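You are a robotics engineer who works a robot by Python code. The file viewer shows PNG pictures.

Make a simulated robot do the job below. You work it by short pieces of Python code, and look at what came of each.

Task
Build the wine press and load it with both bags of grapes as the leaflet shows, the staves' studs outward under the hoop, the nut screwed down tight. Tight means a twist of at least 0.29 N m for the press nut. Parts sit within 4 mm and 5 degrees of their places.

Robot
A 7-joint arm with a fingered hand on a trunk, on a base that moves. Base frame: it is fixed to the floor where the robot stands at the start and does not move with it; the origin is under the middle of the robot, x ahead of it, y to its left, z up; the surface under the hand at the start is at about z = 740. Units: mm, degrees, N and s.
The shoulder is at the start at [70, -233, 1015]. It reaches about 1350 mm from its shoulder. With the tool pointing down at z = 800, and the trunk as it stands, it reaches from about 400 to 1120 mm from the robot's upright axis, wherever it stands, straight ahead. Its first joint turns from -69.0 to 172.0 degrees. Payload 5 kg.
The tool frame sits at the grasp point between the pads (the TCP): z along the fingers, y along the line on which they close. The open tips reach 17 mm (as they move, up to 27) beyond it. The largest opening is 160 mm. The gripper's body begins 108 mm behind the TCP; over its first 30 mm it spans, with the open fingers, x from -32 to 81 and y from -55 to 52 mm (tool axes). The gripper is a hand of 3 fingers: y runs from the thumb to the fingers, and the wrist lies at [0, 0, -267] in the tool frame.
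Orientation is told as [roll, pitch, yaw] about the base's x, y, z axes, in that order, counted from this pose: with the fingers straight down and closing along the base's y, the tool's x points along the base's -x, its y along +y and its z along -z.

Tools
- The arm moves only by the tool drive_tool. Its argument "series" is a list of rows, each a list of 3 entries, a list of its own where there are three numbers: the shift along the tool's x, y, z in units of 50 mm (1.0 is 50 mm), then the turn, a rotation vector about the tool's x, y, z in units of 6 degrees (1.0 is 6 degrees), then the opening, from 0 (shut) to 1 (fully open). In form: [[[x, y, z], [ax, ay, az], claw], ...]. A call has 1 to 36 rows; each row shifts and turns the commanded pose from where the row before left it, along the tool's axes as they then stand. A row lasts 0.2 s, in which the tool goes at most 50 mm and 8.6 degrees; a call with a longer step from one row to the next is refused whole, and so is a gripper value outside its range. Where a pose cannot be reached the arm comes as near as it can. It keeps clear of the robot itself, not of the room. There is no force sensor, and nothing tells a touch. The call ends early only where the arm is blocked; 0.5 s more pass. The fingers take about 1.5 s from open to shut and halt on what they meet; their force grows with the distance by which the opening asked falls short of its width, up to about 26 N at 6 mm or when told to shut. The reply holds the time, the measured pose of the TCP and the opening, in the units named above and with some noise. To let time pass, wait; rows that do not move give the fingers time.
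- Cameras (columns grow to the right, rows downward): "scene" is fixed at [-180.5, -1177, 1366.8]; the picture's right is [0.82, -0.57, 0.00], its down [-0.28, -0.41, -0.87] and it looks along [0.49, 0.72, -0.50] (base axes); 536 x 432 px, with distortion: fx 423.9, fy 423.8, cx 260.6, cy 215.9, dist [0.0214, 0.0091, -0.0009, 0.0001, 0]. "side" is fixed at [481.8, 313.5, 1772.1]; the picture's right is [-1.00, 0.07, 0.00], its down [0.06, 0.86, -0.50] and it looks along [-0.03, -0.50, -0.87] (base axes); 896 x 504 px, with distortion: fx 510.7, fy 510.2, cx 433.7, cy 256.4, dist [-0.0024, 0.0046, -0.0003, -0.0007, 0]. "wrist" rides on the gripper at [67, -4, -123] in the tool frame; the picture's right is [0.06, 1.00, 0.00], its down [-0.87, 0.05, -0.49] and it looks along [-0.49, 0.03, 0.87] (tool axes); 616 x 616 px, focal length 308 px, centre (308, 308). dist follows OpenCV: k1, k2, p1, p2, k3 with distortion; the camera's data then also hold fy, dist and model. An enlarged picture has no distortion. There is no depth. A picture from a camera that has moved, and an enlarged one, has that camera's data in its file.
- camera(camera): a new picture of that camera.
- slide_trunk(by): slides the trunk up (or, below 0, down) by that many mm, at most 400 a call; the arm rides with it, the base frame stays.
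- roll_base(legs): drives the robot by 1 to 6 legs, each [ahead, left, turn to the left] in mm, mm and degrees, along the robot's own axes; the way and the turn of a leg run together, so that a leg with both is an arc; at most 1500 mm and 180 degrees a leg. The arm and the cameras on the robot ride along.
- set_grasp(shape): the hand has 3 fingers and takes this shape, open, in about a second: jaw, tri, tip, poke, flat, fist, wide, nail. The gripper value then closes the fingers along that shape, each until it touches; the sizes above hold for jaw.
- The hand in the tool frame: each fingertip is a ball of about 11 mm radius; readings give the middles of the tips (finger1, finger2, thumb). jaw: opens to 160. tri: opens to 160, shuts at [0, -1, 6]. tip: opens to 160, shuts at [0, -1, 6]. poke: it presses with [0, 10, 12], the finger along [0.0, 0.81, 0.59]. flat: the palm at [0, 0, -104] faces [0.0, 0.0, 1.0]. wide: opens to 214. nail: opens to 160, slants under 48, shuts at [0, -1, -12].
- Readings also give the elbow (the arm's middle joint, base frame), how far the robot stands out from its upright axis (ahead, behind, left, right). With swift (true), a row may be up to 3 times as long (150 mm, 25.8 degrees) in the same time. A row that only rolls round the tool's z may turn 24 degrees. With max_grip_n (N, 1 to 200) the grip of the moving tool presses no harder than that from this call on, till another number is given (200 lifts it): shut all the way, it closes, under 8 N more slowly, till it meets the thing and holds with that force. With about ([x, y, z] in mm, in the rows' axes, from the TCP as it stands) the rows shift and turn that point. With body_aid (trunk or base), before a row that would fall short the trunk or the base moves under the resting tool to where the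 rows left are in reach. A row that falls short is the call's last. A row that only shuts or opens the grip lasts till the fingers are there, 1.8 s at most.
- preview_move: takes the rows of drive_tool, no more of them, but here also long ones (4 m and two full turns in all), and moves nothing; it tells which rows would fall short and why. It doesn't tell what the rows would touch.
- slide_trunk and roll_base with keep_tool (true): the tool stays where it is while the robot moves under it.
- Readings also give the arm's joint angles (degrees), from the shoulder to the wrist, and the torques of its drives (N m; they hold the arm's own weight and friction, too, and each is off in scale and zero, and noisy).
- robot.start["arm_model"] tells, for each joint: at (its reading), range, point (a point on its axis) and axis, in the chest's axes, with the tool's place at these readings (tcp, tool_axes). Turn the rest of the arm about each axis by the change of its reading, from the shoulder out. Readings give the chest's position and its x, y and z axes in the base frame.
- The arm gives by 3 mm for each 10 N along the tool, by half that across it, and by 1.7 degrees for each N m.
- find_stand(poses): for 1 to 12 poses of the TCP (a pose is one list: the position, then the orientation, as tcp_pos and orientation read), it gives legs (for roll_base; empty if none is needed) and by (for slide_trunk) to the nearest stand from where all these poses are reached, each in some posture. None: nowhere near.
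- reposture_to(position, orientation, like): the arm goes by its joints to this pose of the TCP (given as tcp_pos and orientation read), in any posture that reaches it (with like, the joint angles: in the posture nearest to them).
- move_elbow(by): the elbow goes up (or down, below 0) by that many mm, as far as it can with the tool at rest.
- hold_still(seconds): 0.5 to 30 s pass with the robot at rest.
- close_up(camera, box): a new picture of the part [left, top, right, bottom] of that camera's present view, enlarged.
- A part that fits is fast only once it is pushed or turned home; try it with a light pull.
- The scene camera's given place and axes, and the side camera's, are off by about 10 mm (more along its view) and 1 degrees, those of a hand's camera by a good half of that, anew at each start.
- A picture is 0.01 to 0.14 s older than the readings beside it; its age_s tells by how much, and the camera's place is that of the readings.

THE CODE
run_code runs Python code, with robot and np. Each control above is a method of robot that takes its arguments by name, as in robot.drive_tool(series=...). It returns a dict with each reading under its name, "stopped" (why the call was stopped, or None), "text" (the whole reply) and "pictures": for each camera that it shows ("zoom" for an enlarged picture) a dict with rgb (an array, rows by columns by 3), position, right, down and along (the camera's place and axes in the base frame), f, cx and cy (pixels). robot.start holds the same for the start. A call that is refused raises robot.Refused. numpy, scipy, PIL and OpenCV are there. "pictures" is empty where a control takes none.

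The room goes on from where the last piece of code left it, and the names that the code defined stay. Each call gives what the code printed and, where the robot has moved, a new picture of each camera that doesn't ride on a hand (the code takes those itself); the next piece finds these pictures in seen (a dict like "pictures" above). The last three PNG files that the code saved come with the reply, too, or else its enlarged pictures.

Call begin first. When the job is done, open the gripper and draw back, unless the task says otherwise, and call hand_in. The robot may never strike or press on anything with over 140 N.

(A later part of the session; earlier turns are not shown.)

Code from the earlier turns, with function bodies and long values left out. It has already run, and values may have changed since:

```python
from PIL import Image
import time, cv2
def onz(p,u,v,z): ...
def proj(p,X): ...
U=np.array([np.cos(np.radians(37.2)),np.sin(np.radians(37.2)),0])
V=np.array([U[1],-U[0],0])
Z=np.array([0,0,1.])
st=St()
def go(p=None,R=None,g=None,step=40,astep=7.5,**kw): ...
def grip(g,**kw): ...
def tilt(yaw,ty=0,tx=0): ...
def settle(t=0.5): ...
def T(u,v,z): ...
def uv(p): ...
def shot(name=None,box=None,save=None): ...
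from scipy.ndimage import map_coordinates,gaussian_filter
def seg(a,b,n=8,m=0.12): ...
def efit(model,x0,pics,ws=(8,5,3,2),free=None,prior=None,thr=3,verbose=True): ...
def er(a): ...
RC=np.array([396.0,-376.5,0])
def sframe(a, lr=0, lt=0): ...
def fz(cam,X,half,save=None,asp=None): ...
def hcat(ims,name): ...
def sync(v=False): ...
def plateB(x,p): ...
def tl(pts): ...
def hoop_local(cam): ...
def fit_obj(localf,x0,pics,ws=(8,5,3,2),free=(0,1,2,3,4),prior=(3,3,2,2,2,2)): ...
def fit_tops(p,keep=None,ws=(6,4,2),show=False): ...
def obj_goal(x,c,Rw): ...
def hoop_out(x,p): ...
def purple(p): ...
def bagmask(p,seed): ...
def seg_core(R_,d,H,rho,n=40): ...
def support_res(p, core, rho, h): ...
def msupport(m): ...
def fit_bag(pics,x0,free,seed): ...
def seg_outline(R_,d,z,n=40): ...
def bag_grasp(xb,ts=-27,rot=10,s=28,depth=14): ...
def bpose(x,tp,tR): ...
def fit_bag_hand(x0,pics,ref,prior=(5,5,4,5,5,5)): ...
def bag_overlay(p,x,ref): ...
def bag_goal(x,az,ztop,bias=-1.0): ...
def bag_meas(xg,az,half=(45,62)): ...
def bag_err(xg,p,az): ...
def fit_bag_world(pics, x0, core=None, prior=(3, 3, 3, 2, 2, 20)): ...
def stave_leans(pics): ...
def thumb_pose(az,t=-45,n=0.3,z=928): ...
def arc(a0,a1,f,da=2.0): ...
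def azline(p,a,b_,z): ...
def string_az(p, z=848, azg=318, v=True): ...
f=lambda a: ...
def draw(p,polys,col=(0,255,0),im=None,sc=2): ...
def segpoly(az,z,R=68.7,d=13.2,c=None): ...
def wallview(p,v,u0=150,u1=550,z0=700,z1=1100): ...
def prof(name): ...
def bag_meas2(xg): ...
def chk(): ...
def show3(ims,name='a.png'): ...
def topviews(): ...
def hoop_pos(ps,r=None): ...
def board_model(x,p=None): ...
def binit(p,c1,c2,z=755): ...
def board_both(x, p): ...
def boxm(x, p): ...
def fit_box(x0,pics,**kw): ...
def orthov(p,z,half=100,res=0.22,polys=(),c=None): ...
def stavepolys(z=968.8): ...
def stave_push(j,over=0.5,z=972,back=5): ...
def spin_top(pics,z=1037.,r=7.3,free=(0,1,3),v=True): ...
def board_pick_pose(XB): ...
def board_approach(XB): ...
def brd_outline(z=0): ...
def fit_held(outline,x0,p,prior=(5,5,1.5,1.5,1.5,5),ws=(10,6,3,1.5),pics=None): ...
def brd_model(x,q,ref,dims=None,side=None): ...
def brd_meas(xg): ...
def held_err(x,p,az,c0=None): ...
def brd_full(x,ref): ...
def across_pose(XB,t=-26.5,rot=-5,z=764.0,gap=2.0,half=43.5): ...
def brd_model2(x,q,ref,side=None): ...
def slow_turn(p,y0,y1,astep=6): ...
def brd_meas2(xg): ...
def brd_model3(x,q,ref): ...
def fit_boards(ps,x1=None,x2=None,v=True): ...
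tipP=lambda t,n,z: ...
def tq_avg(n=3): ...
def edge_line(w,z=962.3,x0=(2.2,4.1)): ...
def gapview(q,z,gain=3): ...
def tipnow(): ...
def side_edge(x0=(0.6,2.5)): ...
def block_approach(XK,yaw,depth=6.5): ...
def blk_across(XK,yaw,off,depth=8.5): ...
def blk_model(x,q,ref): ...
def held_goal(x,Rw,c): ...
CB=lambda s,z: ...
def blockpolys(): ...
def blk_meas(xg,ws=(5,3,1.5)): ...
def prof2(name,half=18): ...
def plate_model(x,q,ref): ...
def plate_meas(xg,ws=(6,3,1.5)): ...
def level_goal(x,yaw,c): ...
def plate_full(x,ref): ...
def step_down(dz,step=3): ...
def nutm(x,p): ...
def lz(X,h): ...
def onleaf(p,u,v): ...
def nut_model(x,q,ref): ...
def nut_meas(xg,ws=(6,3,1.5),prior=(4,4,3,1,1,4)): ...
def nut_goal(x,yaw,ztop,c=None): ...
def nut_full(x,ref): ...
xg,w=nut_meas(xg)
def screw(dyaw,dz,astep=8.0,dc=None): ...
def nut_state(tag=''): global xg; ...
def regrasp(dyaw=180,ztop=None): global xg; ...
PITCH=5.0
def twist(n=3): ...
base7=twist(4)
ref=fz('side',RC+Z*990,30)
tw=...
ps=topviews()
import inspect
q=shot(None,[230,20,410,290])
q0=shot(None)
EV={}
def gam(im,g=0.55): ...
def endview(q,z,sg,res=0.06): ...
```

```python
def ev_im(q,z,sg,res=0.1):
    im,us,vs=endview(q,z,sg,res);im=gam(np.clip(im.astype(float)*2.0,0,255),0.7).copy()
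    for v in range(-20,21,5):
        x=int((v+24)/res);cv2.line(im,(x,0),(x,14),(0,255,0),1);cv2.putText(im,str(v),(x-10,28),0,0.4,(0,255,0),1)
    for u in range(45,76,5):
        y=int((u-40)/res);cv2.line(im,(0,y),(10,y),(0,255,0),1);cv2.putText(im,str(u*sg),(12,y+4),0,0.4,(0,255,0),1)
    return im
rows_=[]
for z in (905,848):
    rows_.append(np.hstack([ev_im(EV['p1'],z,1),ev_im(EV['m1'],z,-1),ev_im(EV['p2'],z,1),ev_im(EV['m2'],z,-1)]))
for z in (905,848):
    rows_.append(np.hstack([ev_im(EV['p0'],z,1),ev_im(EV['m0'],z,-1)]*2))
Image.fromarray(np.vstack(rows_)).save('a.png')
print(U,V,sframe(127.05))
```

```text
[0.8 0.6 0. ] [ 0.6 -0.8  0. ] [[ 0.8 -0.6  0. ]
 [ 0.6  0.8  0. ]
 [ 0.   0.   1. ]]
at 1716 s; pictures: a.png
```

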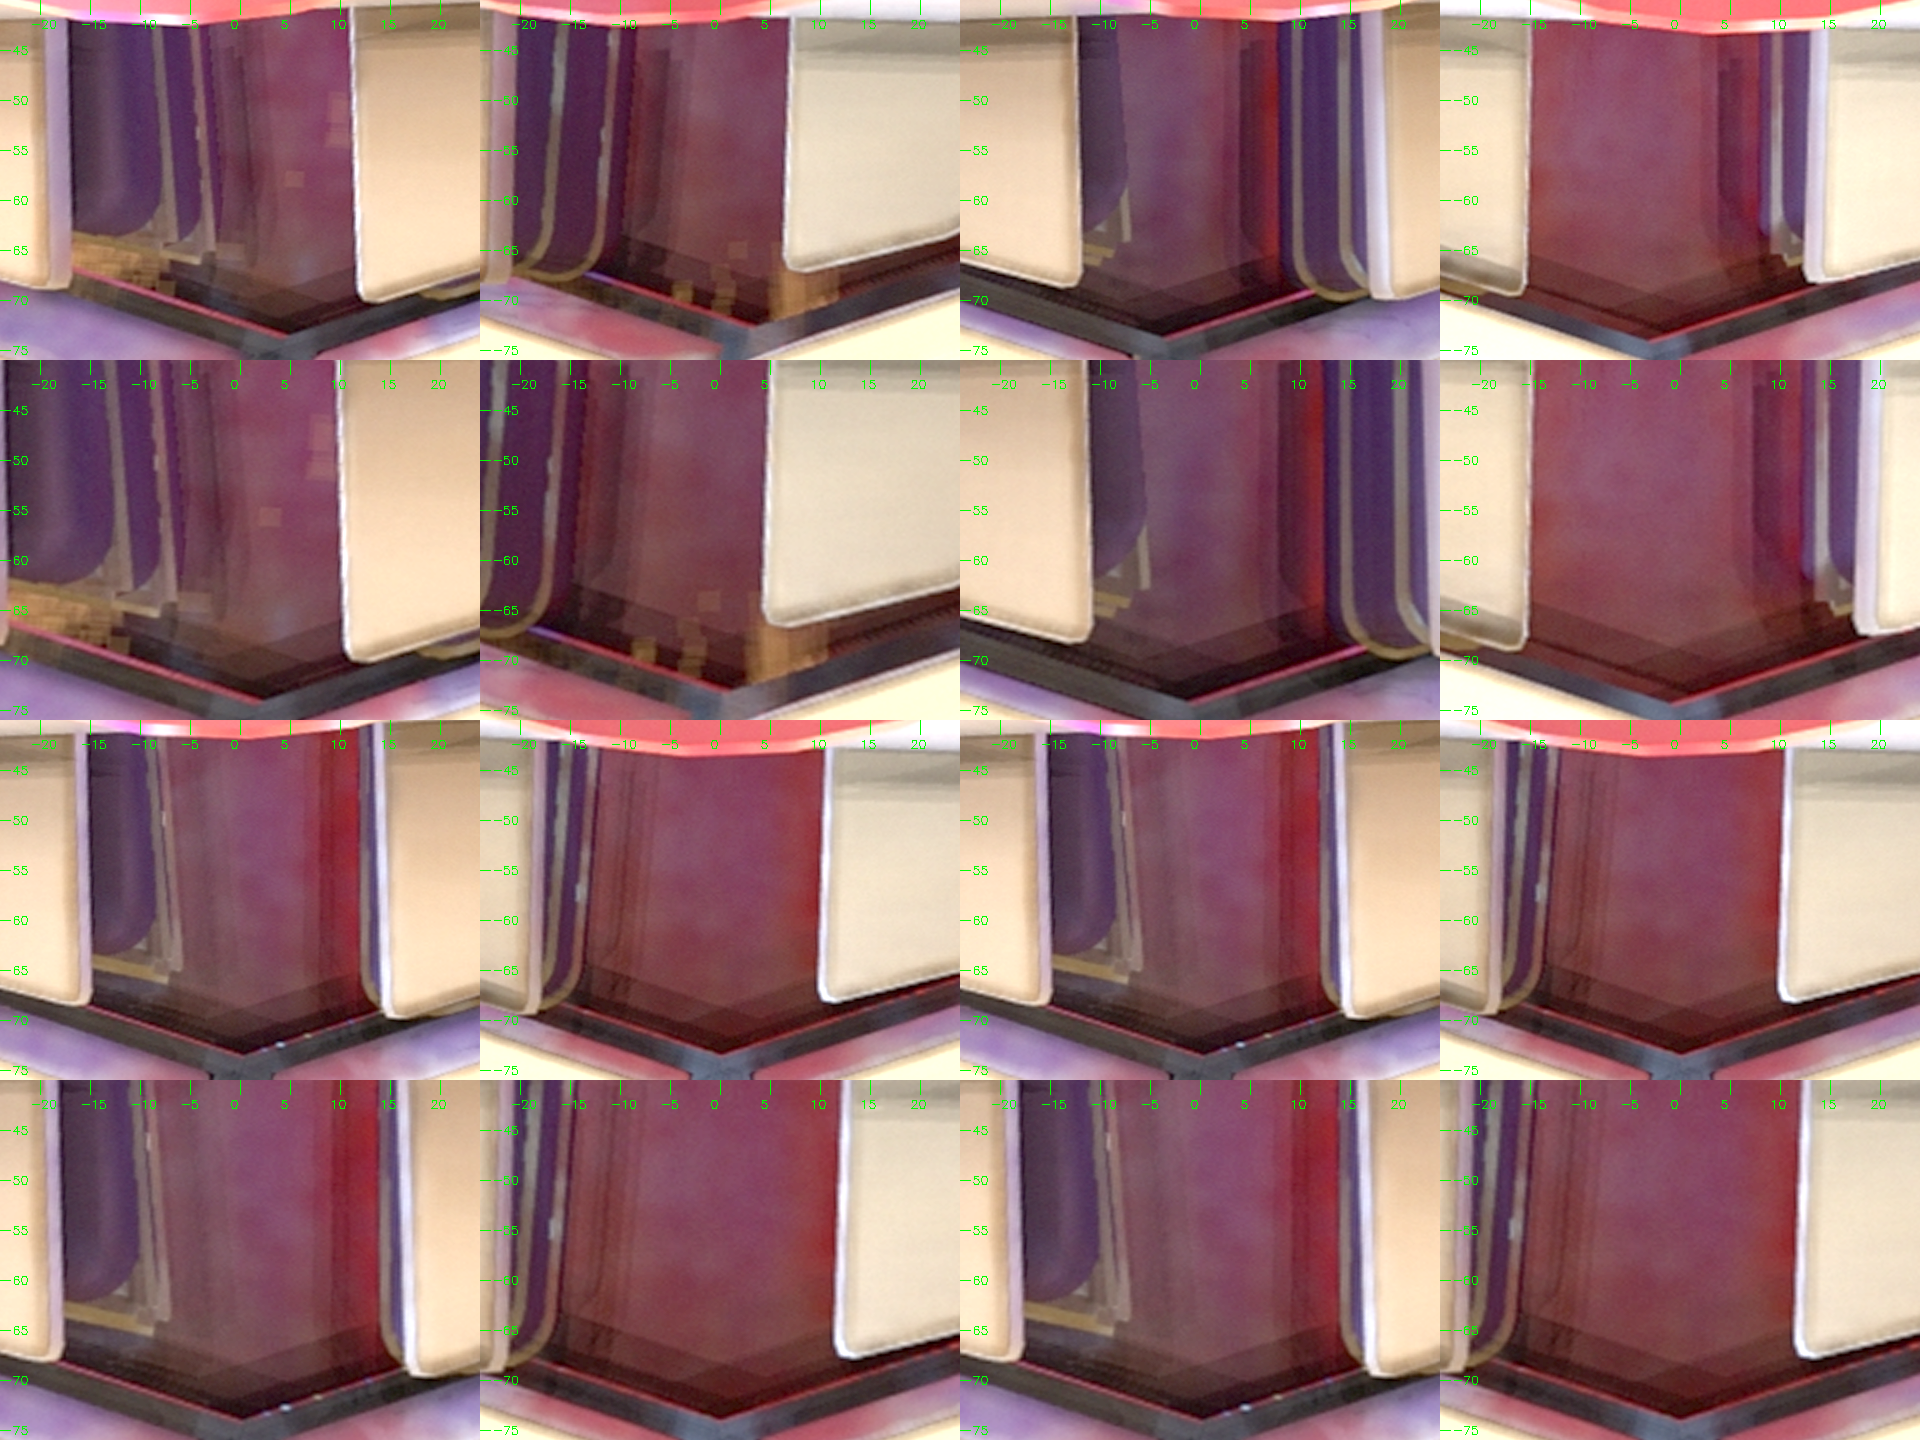

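```python
from scipy.optimize import minimize
from scipy.ndimage import gaussian_filter
def samp(q,Y,u,v,z):
    P=RC+np.asarray(u)[:,None]*U+np.asarray(v)[:,None]*V+Z*z;m=proj(q,P);return map_coordinates(Y,[m[:,1],m[:,0]],order=1)
def vertex(q,sg,z=813):
    I=q['rgb'].astype(float);Y=I[...,0]-I[...,1];Y=gaussian_filter(Y,0.7)-gaussian_filter(Y,4)
    s=np.r_[np.arange(-8,-0.9,0.25),np.arange(1,8.1,0.25)];best=(-1e9,)
    for u0 in np.arange(71,77,0.1):
        for v0 in np.arange(-2.5,2.5,0.1):
            sc=samp(q,Y,sg*(u0-np.abs(s)*np.tan(np.radians(18))),v0+s,z).mean()
            if sc>best[0]: best=(sc,u0,v0)
    return best
def strv(q,sg,z,v0,slope):
    I=q['rgb'].astype(float);Y=I[...,1];Y=gaussian_filter(Y,0.7)-gaussian_filter(Y,4)
    us=sg*np.arange(47,59.1,0.25);vs=np.arange(v0-1.6,v0+1.6,0.05)
    pr=np.array([samp(q,Y,us,v+slope*(us-sg*53),z).mean() for v in vs]);w=np.clip(pr-0.4*pr.max(),0,None)
    return (w@vs)/w.sum()
def bagangle(EV,gA=(-8.1,-16.6),gB=(14.6,14.0),vb=True):
    out={}
    for k,q in EV.items():
        sg=1 if k[0]=='p' else -1;vx=vertex(q,sg);r={'vx':vx}
        if k[1]!='2':
            g=gA[0 if sg>0 else 1];sl=(gA[0]-gA[1])/106
            r['A']=[strv(q,sg,z,g,sl)-vx[2]*(1226-z)/413 for z in (905,848)]
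        else:
            g=gB[0 if sg>0 else 1];r['B']=[strv(q,sg,848,g,(gB[0]-gB[1])/106)-vx[2]*(1226-848)/413]
        out[k]=r
        if vb: print(k,np.round(vx,2),{a:np.round(b,2) for a,b in r.items() if a!='vx'})
    for i in '0123':
        if 'p'+i in out and 'm'+i in out:
            w='B' if i=='2' else 'A';a=np.array(out['p'+i][w]);b=np.array(out['m'+i][w])
            print(w,i,'angle',np.round(np.degrees(np.arctan((a-b)/106)),2).tolist(),'V',np.round((a+b)/2,2).tolist())
    return out
o0=bagangle(EV)
print(PITCH,base7)
```

```text
p0 [ 7.77 74.4  -0.1 ] {'A': array([-7.62, -8.74])}
p1 [ 9.86 74.2  -1.  ] {'A': array([-6.77, -6.79])}
p2 [ 8.27 74.2   1.8 ] {'B': array([12.87])}
m2 [12.39 74.2   1.7 ] {'B': array([12.63])}
m0 [10.33 74.3   0.  ] {'A': array([-16.09, -16.24])}
m1 [10.13 73.2  -1.5 ] {'A': array([-15.36, -15.36])}
A 0 angle [4.57, 4.04] V [-11.86, -12.49]
A 1 angle [4.63, 4.62] V [-11.06, -11.07]
B 2 angle [0.13] V [12.75]
5.0 0.5625
at 1716 s; pictures: none, as the robot has not moved
```

```python
ax=np.r_[0.3,2.0,0];ztop=1043.9
grip(0.42)
slow_turn(RC+Z*1100-tilt(-31)@ax,st.yaw,-31,astep=8)
go(RC+Z*(ztop+20)-tilt(-31)@ax,step=14);settle();sync()
h=st.p[2]-ztop
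w=shot(None,[150,120,470,440]);x=efit(lambda x,q:nut_model(x,q,w),[0.3,2.0,h,0,0,0],[w],ws=(10,6,3,1.5),prior=(4,4,1,.3,.3,6),verbose=False)
print('over',x.round(1),h,st.last['joint angles'])
Image.fromarray(w['rgb']).save('a.png')
```

```text
over [-0.7  1.9 20.3  0.1  0.  -0.3] 20.23288903810908 [-16.1, 119.0, 4.2, 113.7, -65.9, 19.9, 78.6]
at 1723 s; pictures: scene, side, a.png
```

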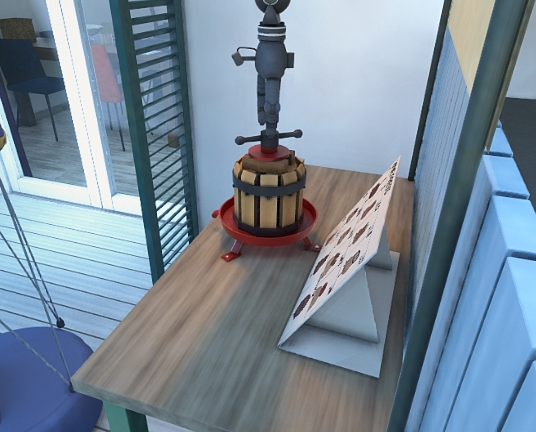

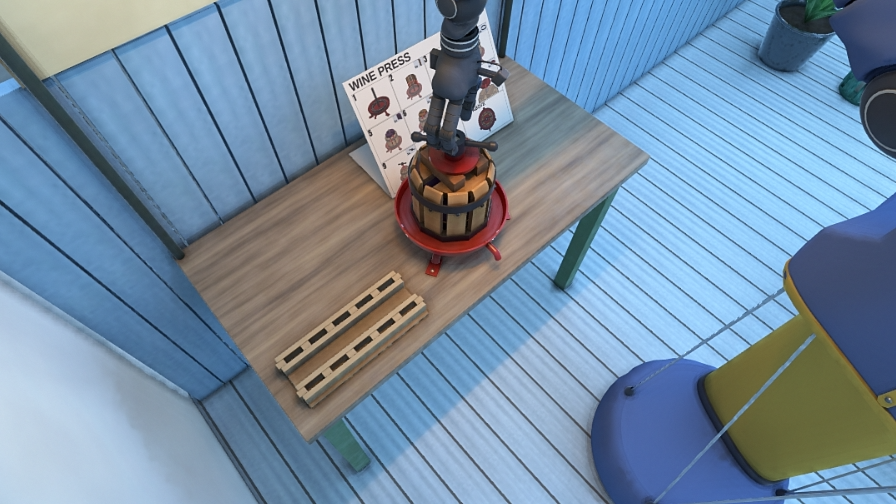

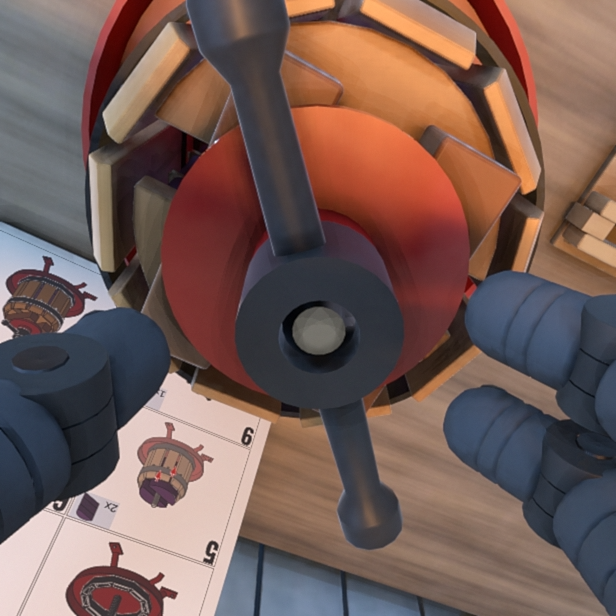

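```python
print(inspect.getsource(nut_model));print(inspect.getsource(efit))
for r0 in (-15,-10,-5,0,5,10,15):
    x=efit(lambda x,q:nut_model(x,q,w),[0.3,2.0,h,0,0,r0],[w],ws=(10,6,3,1.5),prior=(4,4,1,.3,.3,6),verbose=False);print(r0,x.round(1))
# direct: knob centres
for px_ in ((238,15),(371,518)):
    print(uv(onz(w,*px_,1030)-RC))
A_=onz(w,238,15,1030);B_=onz(w,371,518,1030);d=A_-B_;print(np.degrees(np.arctan2(d[1],d[0]))%180, np.degrees(np.arctan2(st.R[1,0],st.R[0,0]))%180)
A_=onz(q0,430,50,1030);B_=onz(q0,228,215,1030);d=A_-B_;print(np.degrees(np.arctan2(d[1],d[0]))%180)
print(type(tw),tw if not isinstance(tw,dict) else tw.keys(),type(ref))
```

```text
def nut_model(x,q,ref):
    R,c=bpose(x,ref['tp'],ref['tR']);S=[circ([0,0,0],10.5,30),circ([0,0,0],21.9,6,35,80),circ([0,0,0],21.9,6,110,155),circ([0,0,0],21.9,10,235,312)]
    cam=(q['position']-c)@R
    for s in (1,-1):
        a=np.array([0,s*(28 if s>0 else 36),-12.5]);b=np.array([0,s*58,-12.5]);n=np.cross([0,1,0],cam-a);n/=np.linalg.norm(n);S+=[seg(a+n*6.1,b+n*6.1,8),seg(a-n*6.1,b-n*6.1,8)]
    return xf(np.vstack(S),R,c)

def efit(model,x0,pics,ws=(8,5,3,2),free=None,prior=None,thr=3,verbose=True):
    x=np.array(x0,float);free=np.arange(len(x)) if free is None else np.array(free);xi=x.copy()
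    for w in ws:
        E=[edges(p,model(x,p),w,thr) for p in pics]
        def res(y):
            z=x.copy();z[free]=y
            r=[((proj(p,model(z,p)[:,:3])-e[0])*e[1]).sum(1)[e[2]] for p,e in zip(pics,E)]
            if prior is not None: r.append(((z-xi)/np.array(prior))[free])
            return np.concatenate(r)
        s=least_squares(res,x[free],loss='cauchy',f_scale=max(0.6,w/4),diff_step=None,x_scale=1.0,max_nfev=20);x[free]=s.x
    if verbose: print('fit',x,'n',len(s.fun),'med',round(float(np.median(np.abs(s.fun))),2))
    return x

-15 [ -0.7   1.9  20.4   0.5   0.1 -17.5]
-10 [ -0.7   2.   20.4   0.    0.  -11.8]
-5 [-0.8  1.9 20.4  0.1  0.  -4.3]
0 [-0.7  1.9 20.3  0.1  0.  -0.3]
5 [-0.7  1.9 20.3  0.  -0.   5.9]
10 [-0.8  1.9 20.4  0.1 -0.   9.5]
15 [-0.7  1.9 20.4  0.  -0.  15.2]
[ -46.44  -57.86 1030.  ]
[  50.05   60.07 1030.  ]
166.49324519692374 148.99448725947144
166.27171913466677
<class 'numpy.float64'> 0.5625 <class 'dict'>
at 1723 s; pictures: none, as the robot has not moved
```

```python
for k,v in list(globals().items()):
    if isinstance(v,dict) and 'rgb' in v and 'tcp' in v and np.hypot(*(v['tcp'][:2]-RC[:2]))<90 and v['tcp'][2]>1025:
        print(k,uv(v['tcp']).round(1),v['ori'],v['rgb'].shape,round(v['f']))
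    if isinstance(v,list) and len(v) and isinstance(v[0],dict) and 'tcp' in v[0] and 'rgb' in v[0]:
        print('list',k,[(uv(a['tcp']).round(0),a['ori']) for a in v][:4])
print(xg)
hcat([ref['rgb']]+[p_['rgb'] for p_ in ps],'a.png')
```

```text
list ps [(array([  87.,  599., 1130.]), array([  0.4,   0.2, -52.7])), (array([ 150.,  539., 1131.]), array([ 0.2, -0.2, 36.9]))]
w [  85.9  539.4 1064.2] [  0.2   0.3 -31. ] (616, 616, 3) 594
q0 [ 150.3  538.7 1131.3] [ 0.2 -0.2 36.9] (616, 616, 3) 308
list W [(array([286., 827., 864.]), array([ -0.2,  -0.1, -52.1])), (array([286., 827., 872.]), array([ -0.2,  -0.1, -52. ])), (array([286., 827., 872.]), array([ -0.2,  -0.1, -52. ])), (array([286., 827., 872.]), array([ -0.2,  -0.1, -52. ]))]
q [ 150.3  538.7 1131.3] [ 0.2 -0.2 36.9] (616, 616, 3) 704
A [  57.9  538.6 1073.5] [ 0.5 -0.3 36.8] (616, 616, 3) 1055
B [ 147.2  538.7 1073.4] [ 0.2 -0.1 37.1] (616, 616, 3) 1055
list PZ [(array([  87.,  538., 1073.]), array([  0.6,   0.4, -53. ])), (array([  58.,  539., 1074.]), array([ 0.5, -0.3, 36.8])), (array([  88.,  520., 1074.]), array([ -0.2,  -0.2, 126.9]))]
list PW [(array([  96.,  536., 1100.]), array([-0.2, -0.1, 37.1])), (array([  95.,  537., 1101.]), array([  0.3,   0. , -10. ])), (array([  96.,  537., 1100.]), array([ -0.1,   0. , -53.1])), (array([  90.,  539., 1100.]), array([  0. ,   0.1, -89.9]))]
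list RP [(array([ 302.,  431., 1001.]), array([ 0.1, -0.1, 37. ])), (array([432., 430., 980.]), array([ 0.1,  0. , 37. ])), (array([432., 370., 961.]), array([ -0.1, -14.9, -52.7])), (array([342., 353., 934.]), array([  0. , -23.5, -53. ]))]
top [ 149.5  539.1 1150.4] [ 0.   0.2 37.1] (616, 616, 3) 731
list VP [(array([-132.,  562., 1050.]), array([ 0. , -0.2, 36.9])), (array([-201.,  561.,  951.]), array([ 0. , -0.2, 36.9])), (array([-331.,  521., 1022.]), array([-0.1, -0.2, 36.9])), (array([-230.,  450.,  980.]), array([ -0.2,  -0.2, -52.8]))]
list PP [(array([-331.,  521., 1022.]), array([-0.1, -0.2, 36.9])), (array([-230.,  450.,  980.]), array([ -0.2,  -0.2, -52.8])), (array([-331.,  690., 1000.]), array([  0.1,  -0.1, -30. ]))]
list BP [(array([-330.,  485., 1060.]), array([ 0.2,  0. , 36.9])), (array([-401.,  440.,  998.]), array([  0.1,  -0.1, -29.8])), (array([-441.,  520., 1000.]), array([-0.3, -0.1, 70.3]))]
t1 [ 148.9  540.4 1127.9] [-0.1  0.1 37.1] (616, 616, 3) 731
t2_ [  86.8  599.  1130.2] [  0.2   0.3 -53.1] (616, 616, 3) 731
list bp [(array([423., 681., 962.]), array([-0.2, -0.2, 37. ])), (array([369., 732., 959.]), array([  0. ,   0. , -52.6])), (array([ 332.,  719., 1091.]), array([-0.2,  0. , 37.1])), (array([ 312.,  699., 1091.]), array([ -0.1,   0. , -52.8]))]
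wt [  86.8  477.1 1129.7] [  0.3   0.2 127.2] (616, 616, 3) 633
list ps_old [(array([  87.,  599., 1128.]), array([ -0.1,   0.2, -52.9])), (array([ 149.,  539., 1128.]), array([ 0.1,  0. , 36.9]))]
gA [ 149.6  551.3 1130.9] [ 0.1 -0.2 37.2] (616, 616, 3) 704
gB [ 149.2  517.3 1129.9] [ 0.1 -0.2 37.2] (616, 616, 3) 704
[-2.62  1.7  -6.04  0.01 -0.4  -0.01]
at 1723 s; pictures: none, as the robot has not moved
```

```python
print({k:(v if k!='rgb' else v.shape) for k,v in ref.items()})
def hmodel(x,q):
    # x: yaw of handle (hand yaw convention), top z
    d=er(x[0]);c=RC+Z*(x[1]-12.5);S=[]
    for s in (1,-1):
        a=c+s*d*30;b=c+s*d*56;n=np.cross(d,q['position']-a);n/=np.linalg.norm(n);S+=[seg(a+n*6.1,b+n*6.1,8),seg(a-n*6.1,b-n*6.1,8)]
    return np.vstack(S)
def handle_yaw(q,y0s=np.arange(-60,40,4.),zt=1043.9):
    best=None
    I=gaussian_filter(q['rgb'].astype(float),(1,1,0))
    for y in np.arange(y0s[0],y0s[-1],0.25):
        d=er(y);c=RC+Z*(zt-12.5);sc=0
        for s in (1,-1):
            r=np.arange(30,56,1.)[:,None];A=c+s*d*r;n=np.cross(d,q['position']-A[0]);n/=np.linalg.norm(n)
            for e in (1,-1):
                m1=proj(q,A+e*n*5.0);m2=proj(q,A+e*n*7.2)
                f=lambda m:np.stack([map_coordinates(I[...,k],[m[:,1],m[:,0]],order=1,mode='nearest') for k in range(3)],1)
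                sc+=(f(m2)[:,0]-f(m1)[:,0]).mean()
        if best is None or sc>best[0]: best=(sc,y)
    return best
for nm_,q_ in (('ps0',ps[0]),('ps1',ps[1]),('q',q),('w',w)): print(nm_,handle_yaw(q_))
Image.fromarray(ref['rgb']).save('a.png')
```

```text
{'position': array([ 491.26,  307.95, 1776.05]), 'right': array([-1.  ,  0.08,  0.  ]), 'down': array([ 0.07,  0.86, -0.5 ]), 'along': array([-0.04, -0.5 , -0.86]), 'f': 4274.5, 'cx': 281.44, 'cy': 1093.5400000000002, 'age_s': 0.015, 'rgb': (506, 896, 3)}
ps0 (np.float64(327.3939442838408), np.float64(-13.75))
ps1 (np.float64(99.47368119181891), np.float64(-13.75))
q (np.float64(102.34035555454332), np.float64(-13.75))
w (np.float64(234.98244219408082), np.float64(-13.5))
at 1723 s; pictures: a.png
```

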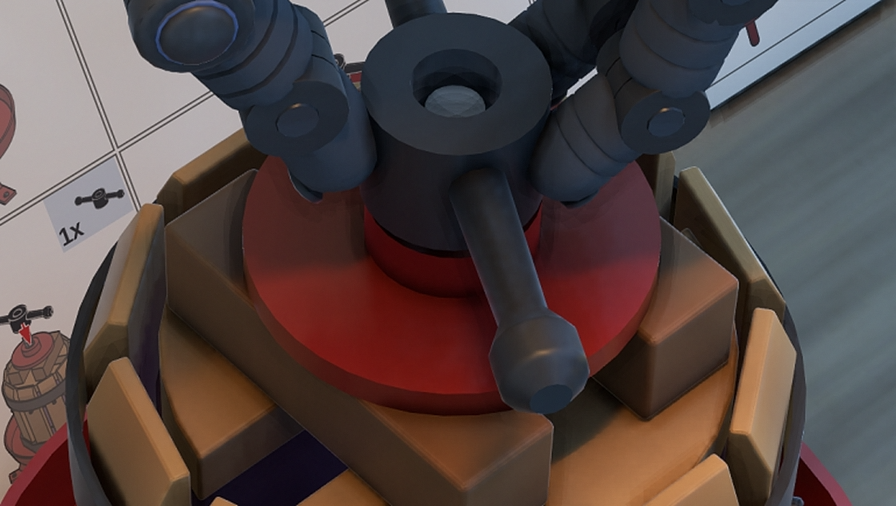

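```python
y0=-13.6
slow_turn(RC+Z*(ztop+20)-tilt(y0)@ax,st.yaw,y0,astep=6);settle();sync()
h=st.p[2]-ztop
w=shot(None,[150,120,470,440]);x=efit(lambda x,q:nut_model(x,q,w),[0.3,2.0,h,0,0,0],[w],ws=(10,6,3,1.5),prior=(4,4,1,.3,.3,6),verbose=False)
print('over',x.round(1),handle_yaw(w));assert np.hypot(x[0]-.3,x[1]-2)<4 and abs(x[5])<3
go(st.p+st.R@np.r_[(x[:2]-ax[:2])*0.8,0]-Z*(h+7.0),g=0.36,step=9)
b7=tq_avg(4)[6];print('free J7',b7)
grip(0.0,max_grip_n=200);xg=np.array([0.5,2.3,-7,0,0,0.]);t_,lag_,w=nut_state('grip')
print(handle_yaw(w),twist(4))
sref=fz('side',RC+Z*985,34)
Image.fromarray(w['rgb']).save('a.png');Image.fromarray(sref['rgb']).save('b.png')
```

```text
over [-0.1  2.8 20.9  0.   0.1 -0. ] (np.float64(284.9840128689699), np.float64(-13.5))
free J7 0.55
grip yaw -14 J7 62 top 1043.1 off [-0.5 -0.7] lag [-0.9 -0.4 -1.3] inhand [ 0.2  2.4 -7.5  0.2  0.5 -0. ] tq [35.18, 13.77, -7.75, 0.1, -0.42, 0.56]
(np.float64(311.69000503283985), np.float64(-13.5)) 0.5800000000000001
at 1732 s; pictures: scene, side, a.png, b.png
```

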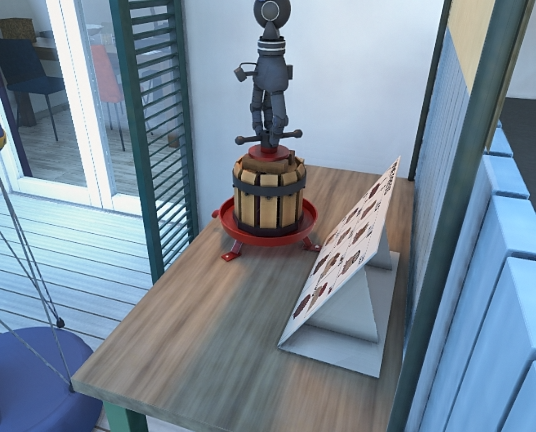

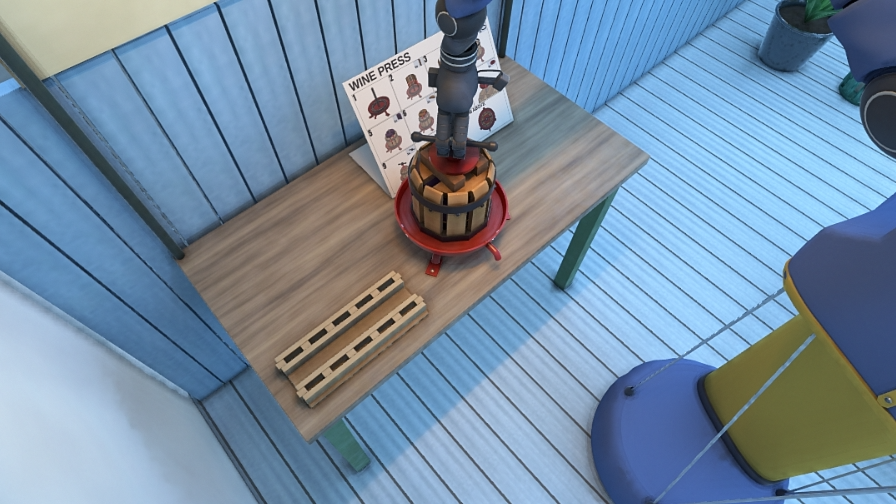

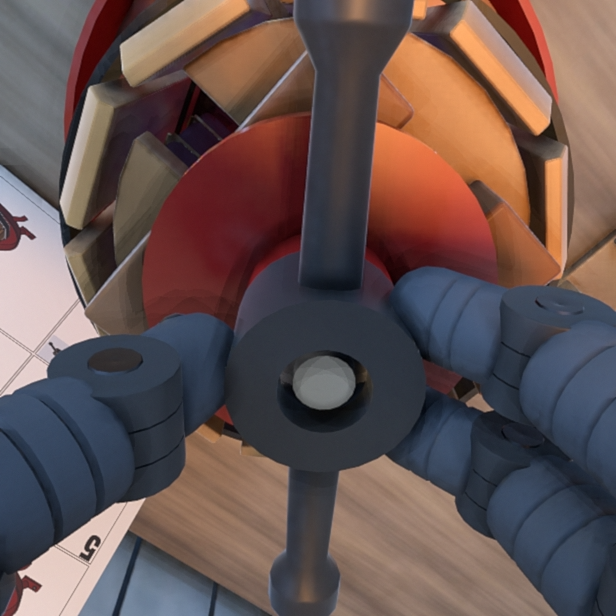

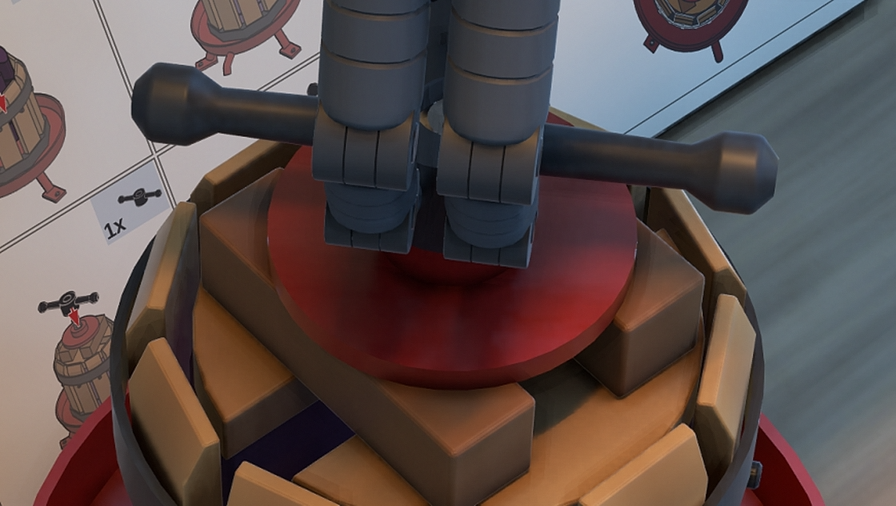

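```python
PTS=[((455,455),989,'blk+'),((625,330),989,'blk-'),((222,428),961,'brdR'),((300,470),961,'brdF'),((205,445),968.8,'stave')]
def track(r=None):
    r=sref if r is None else r
    s_=fz('side',RC+Z*985,34);g0=cv2.cvtColor(r['rgb'],cv2.COLOR_RGB2GRAY).astype(np.float32);g1=cv2.cvtColor(s_['rgb'],cv2.COLOR_RGB2GRAY).astype(np.float32)
    out=[]
    for (x_,y_),z_,n_ in PTS:
        tp_=g0[y_-16:y_+17,x_-16:x_+17];sr=g1[y_-32:y_+33,x_-36:x_+37]
        c=cv2.matchTemplate(sr,tp_,cv2.TM_CCOEFF_NORMED);j,i=np.unravel_index(c.argmax(),c.shape)
        def sub(a,b,c_): return 0.5*(a-c_)/(a-2*b+c_)
        di=sub(*c[j,i-1:i+2]) if 0<i<c.shape[1]-1 else 0;dj=sub(*c[j-1:j+2,i]) if 0<j<c.shape[0]-1 else 0
        A=onz(r,x_,y_,z_)-RC;B=onz(s_,x_+i-20+di,y_+j-16+dj,z_)-RC
        out.append(np.degrees(np.arctan2(B[1],B[0])-np.arctan2(A[1],A[0])))
    return np.round(out,2),s_
def log(tag=''):
    t=twist(2)-0.56;w=shot(None,[150,120,470,440]);hy=handle_yaw(w,[st.yaw-25,st.yaw+25])[1];a,_=track()
    print(tag,'hand %.1f handle %.2f twist %.2f'%(st.yaw,hy,t),'stack',a.tolist());return hy,t,a
log()
for i in range(8):
    screw(2,-2*5/360);log()
```

```text
hand -13.6 handle -13.60 twist -0.09 stack [-0.0, -0.0, -0.0, -0.0, 0.01]
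 hand -11.6 handle -13.85 twist -0.19 stack [0.05, 0.03, 0.0, 0.02, 0.01]
 hand -9.6 handle -13.10 twist -0.21 stack [0.14, 0.09, 0.01, 0.09, 0.01]
 hand -7.6 handle -13.10 twist -0.19 stack [0.2, 0.14, 0.03, 0.14, 0.01]
 hand -5.6 handle -13.60 twist -0.29 stack [0.26, 0.17, 0.03, 0.21, 0.01]
 hand -3.6 handle -13.10 twist -0.35 stack [0.34, 0.35, 0.04, 0.3, 0.01]
 hand -1.6 handle -12.60 twist -0.40 stack [0.41, 0.44, 0.05, 0.38, 0.01]
 hand 0.4 handle -11.60 twist -0.41 stack [0.48, 0.54, 0.05, 0.46, 0.01]
 hand 2.4 handle -8.85 twist -0.35 stack [0.64, 0.7, 0.06, 0.57, 0.01]
at 1745 s; pictures: scene, side, 2930_zoom.png, 2934_zoom.png, 2935_zoom.png
```

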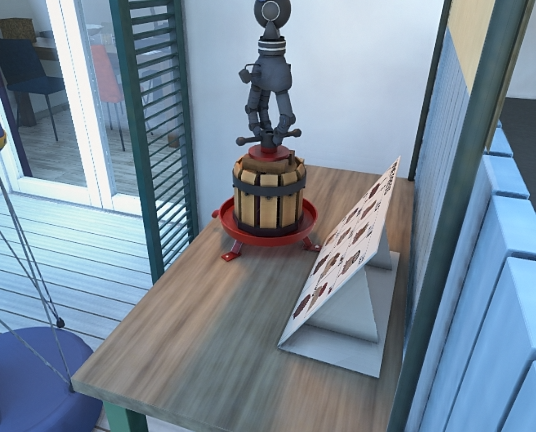

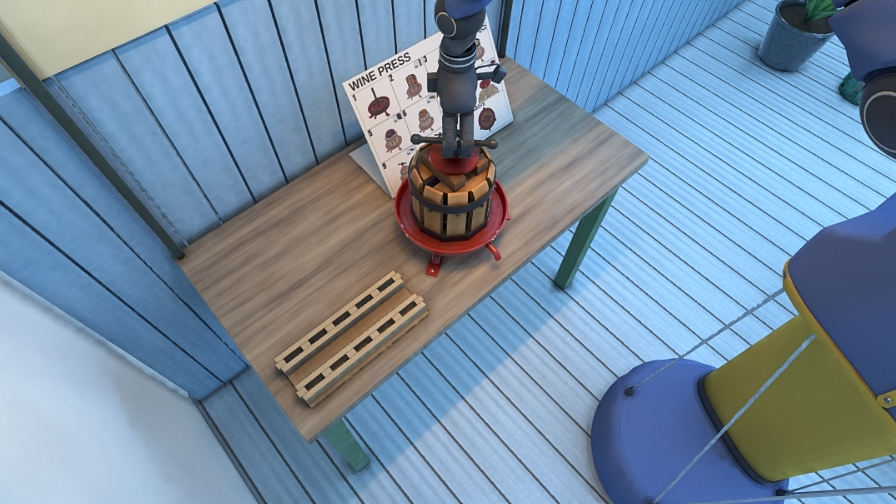

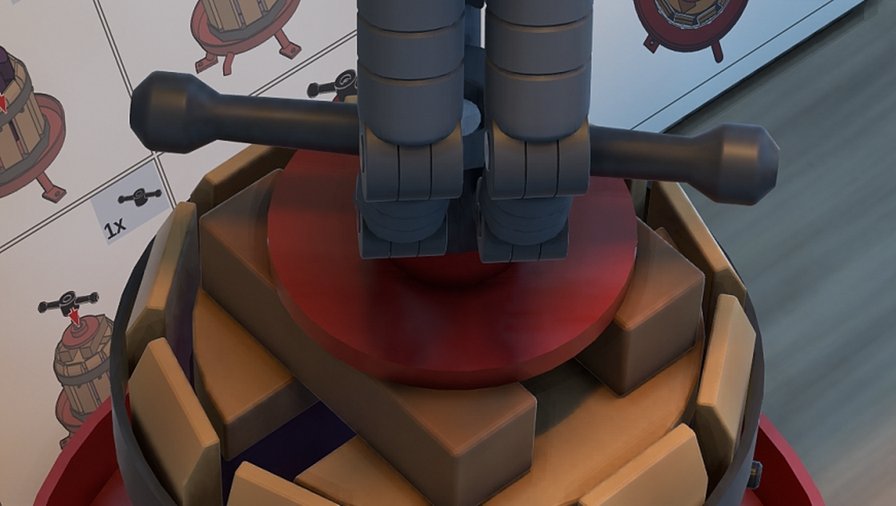

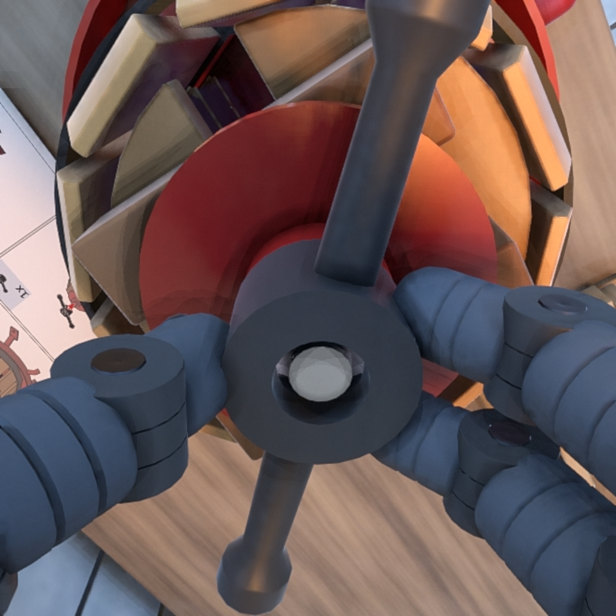

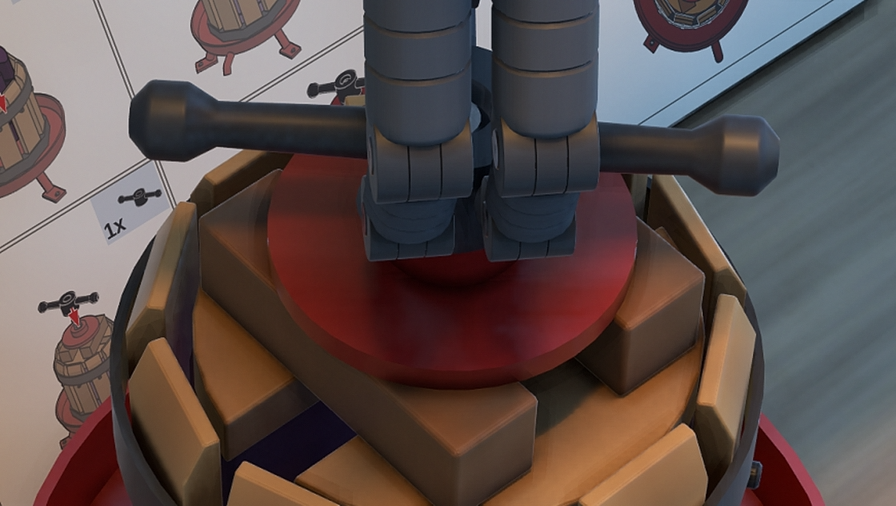

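```python
for i in range(3):
    robot.hold_still(seconds=8);log()
```

```text
hand 2.4 handle -8.35 twist -0.29 stack [1.11, 1.25, 0.53, 1.11, 0.01]
 hand 2.4 handle -8.10 twist -0.23 stack [1.49, 1.68, 0.55, 1.52, 0.01]
 hand 2.4 handle -7.85 twist -0.22 stack [1.8, 1.98, 0.07, 1.84, 0.01]
at 1772 s; pictures: scene, side, 2946_zoom.png, 2950_zoom.png, 2951_zoom.png
```

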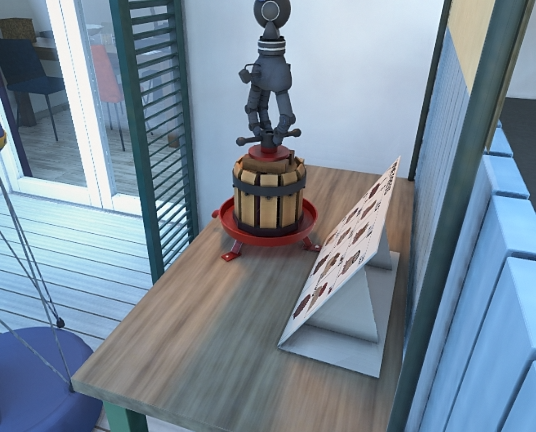

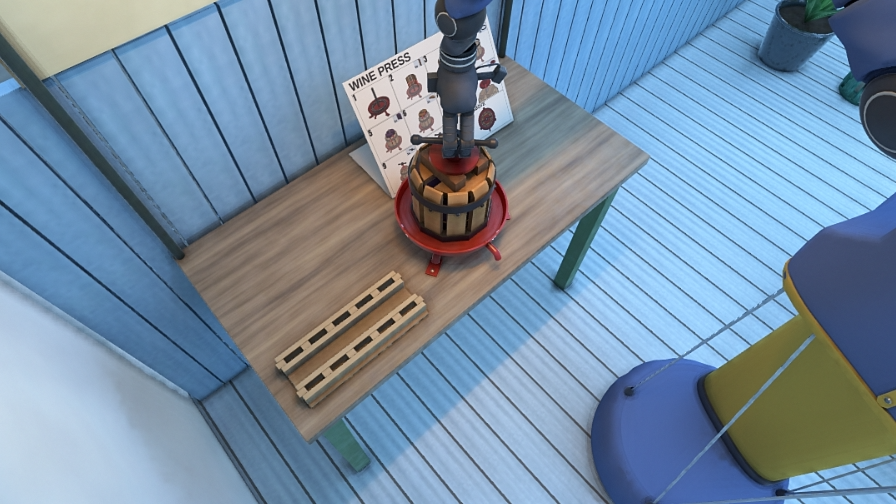

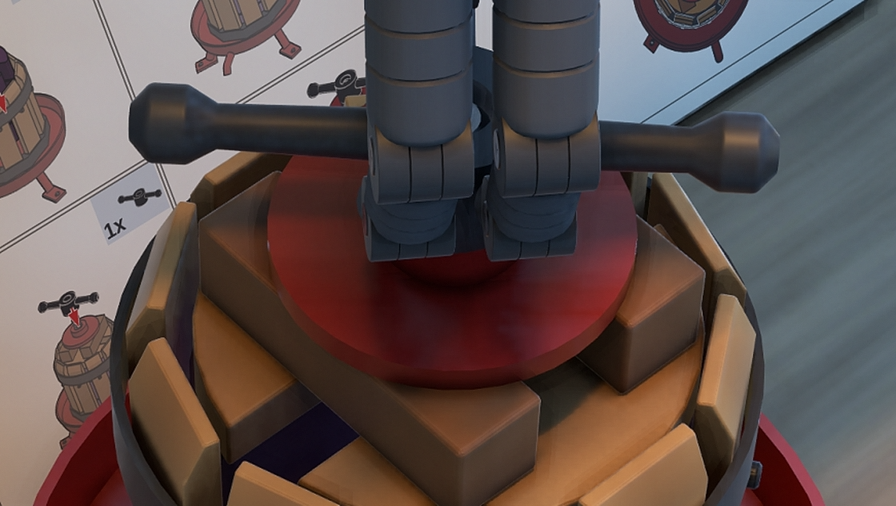

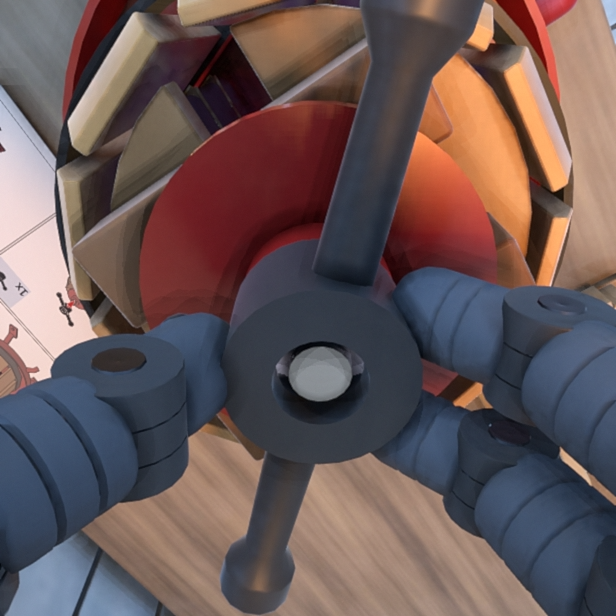

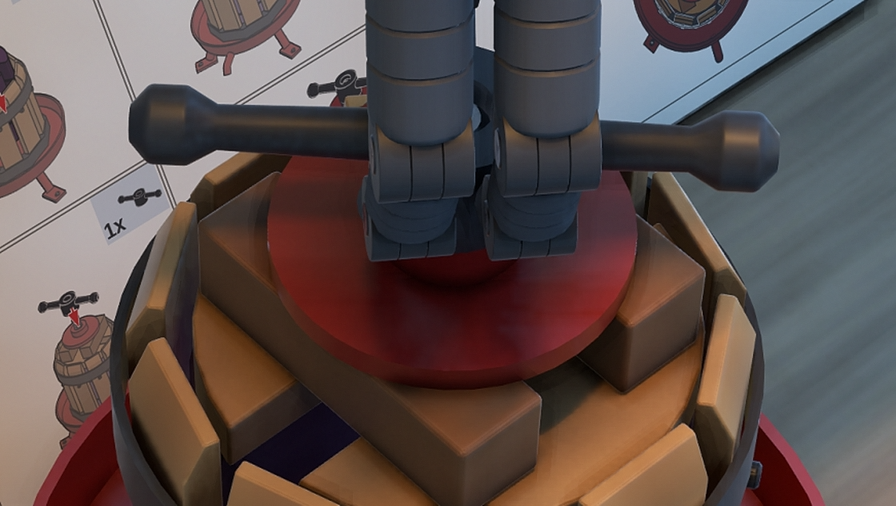

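```python
robot.hold_still(seconds=10);hy,t,a=log()
screw(hy-st.yaw+1.0,0);log('relaxed')
grip(0.42);go(st.p+Z*66,step=14)
def ends():
    E={}
    slow_turn(T(226,534,1110),st.yaw,37,astep=8);grip(0.6)
    for nm_,u_,v_ in (('p0',226,534),('p1',226,552),('p2',226,516),('m2',86,516),('m0',86,534),('m1',86,552)):
        go(T(u_,v_,1110));settle();E[nm_]=shot(None,[228,55,388,215])
    rows_=[np.hstack([ev_im(E['p1'],z,1),ev_im(E['m1'],z,-1),ev_im(E['p2'],z,1),ev_im(E['m2'],z,-1)]) for z in (905,848)]
    Image.fromarray(np.vstack(rows_)).save('a.png');return E
EV1=ends();print(track()[0])
```

```text
hand 2.4 handle -7.60 twist -0.17 stack [2.09, 2.34, 0.07, 2.13, 0.01]
relaxed hand -6.6 handle -12.10 twist 0.48 stack [1.95, 2.03, 0.06, 2.05, 0.01]
[1.92 2.22 0.05 2.02 0.01]
at 1799 s; pictures: scene, side, a.png
```

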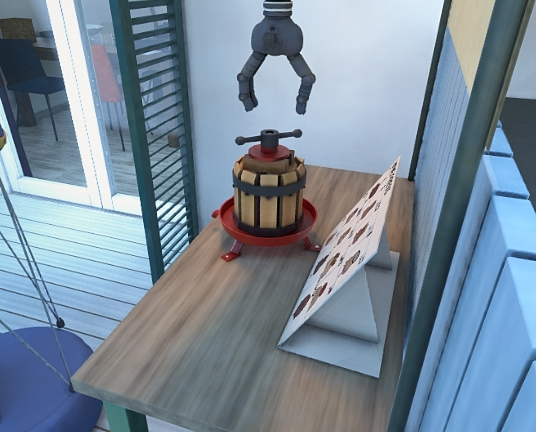

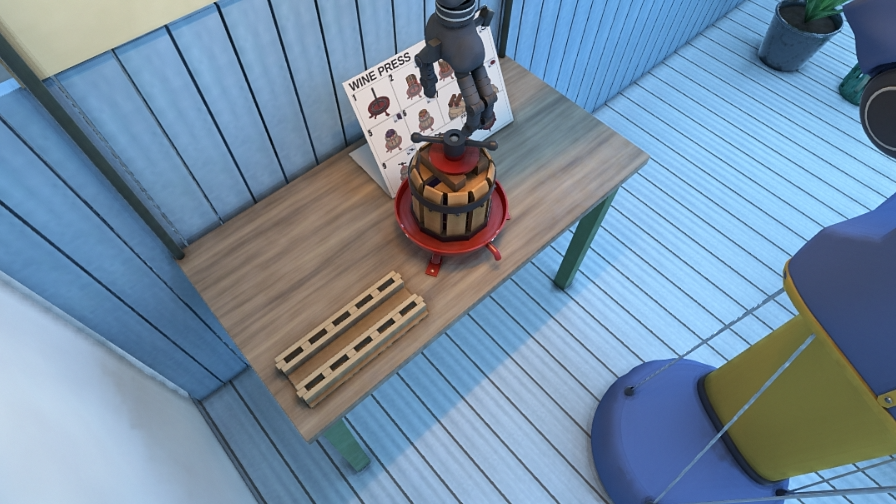

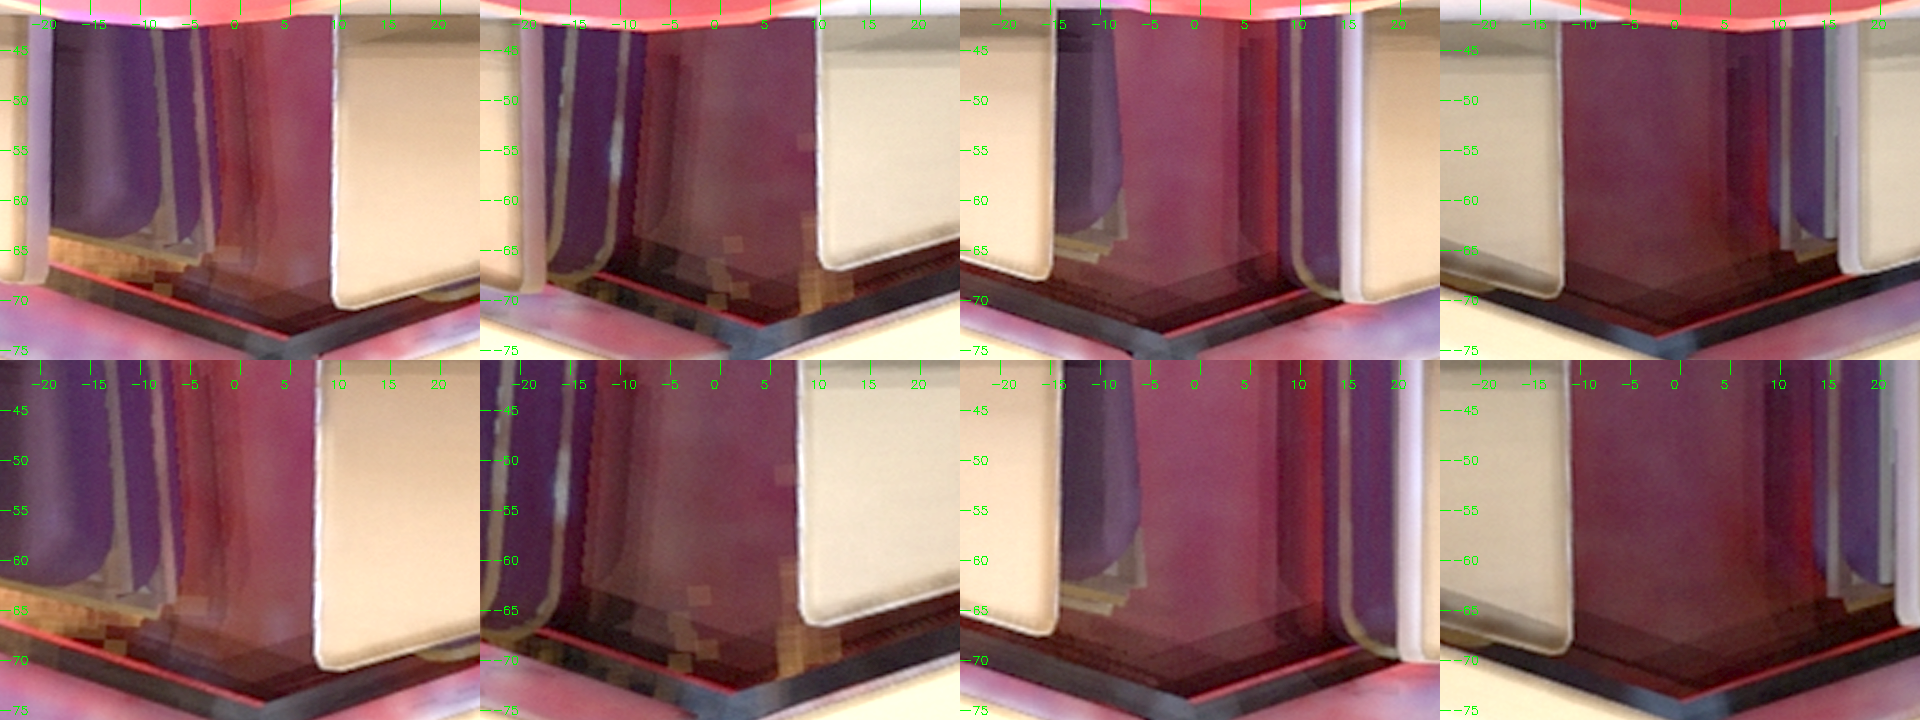

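```python
o1=bagangle(EV1,gA=(-8.0,-15.7),gB=(14.6,15.2))
print();o0=bagangle(EV,vb=False)
```

```text
p0 [11.17 74.1   0.8 ] {'A': array([-7.94, -9.12])}
p1 [11.01 74.5  -0.6 ] {'A': array([-7.11, -7.14])}
p2 [10.63 74.1   1.6 ] {'B': array([12.96])}
m2 [ 9.64 73.9   2.4 ] {'B': array([13.06])}
m0 [ 9.42 74.2  -0.7 ] {'A': array([-13.87, -16.22])}
m1 [10.78 73.4  -0.9 ] {'A': array([-14.83, -15.02])}
A 0 angle [3.21, 3.83] V [-10.9, -12.67]
A 1 angle [4.17, 4.25] V [-10.97, -11.08]
B 2 angle [-0.05] V [13.01]

A 0 angle [4.57, 4.04] V [-11.86, -12.49]
A 1 angle [4.63, 4.62] V [-11.06, -11.07]
B 2 angle [0.13] V [12.75]
at 1799 s; pictures: none, as the robot has not moved
```

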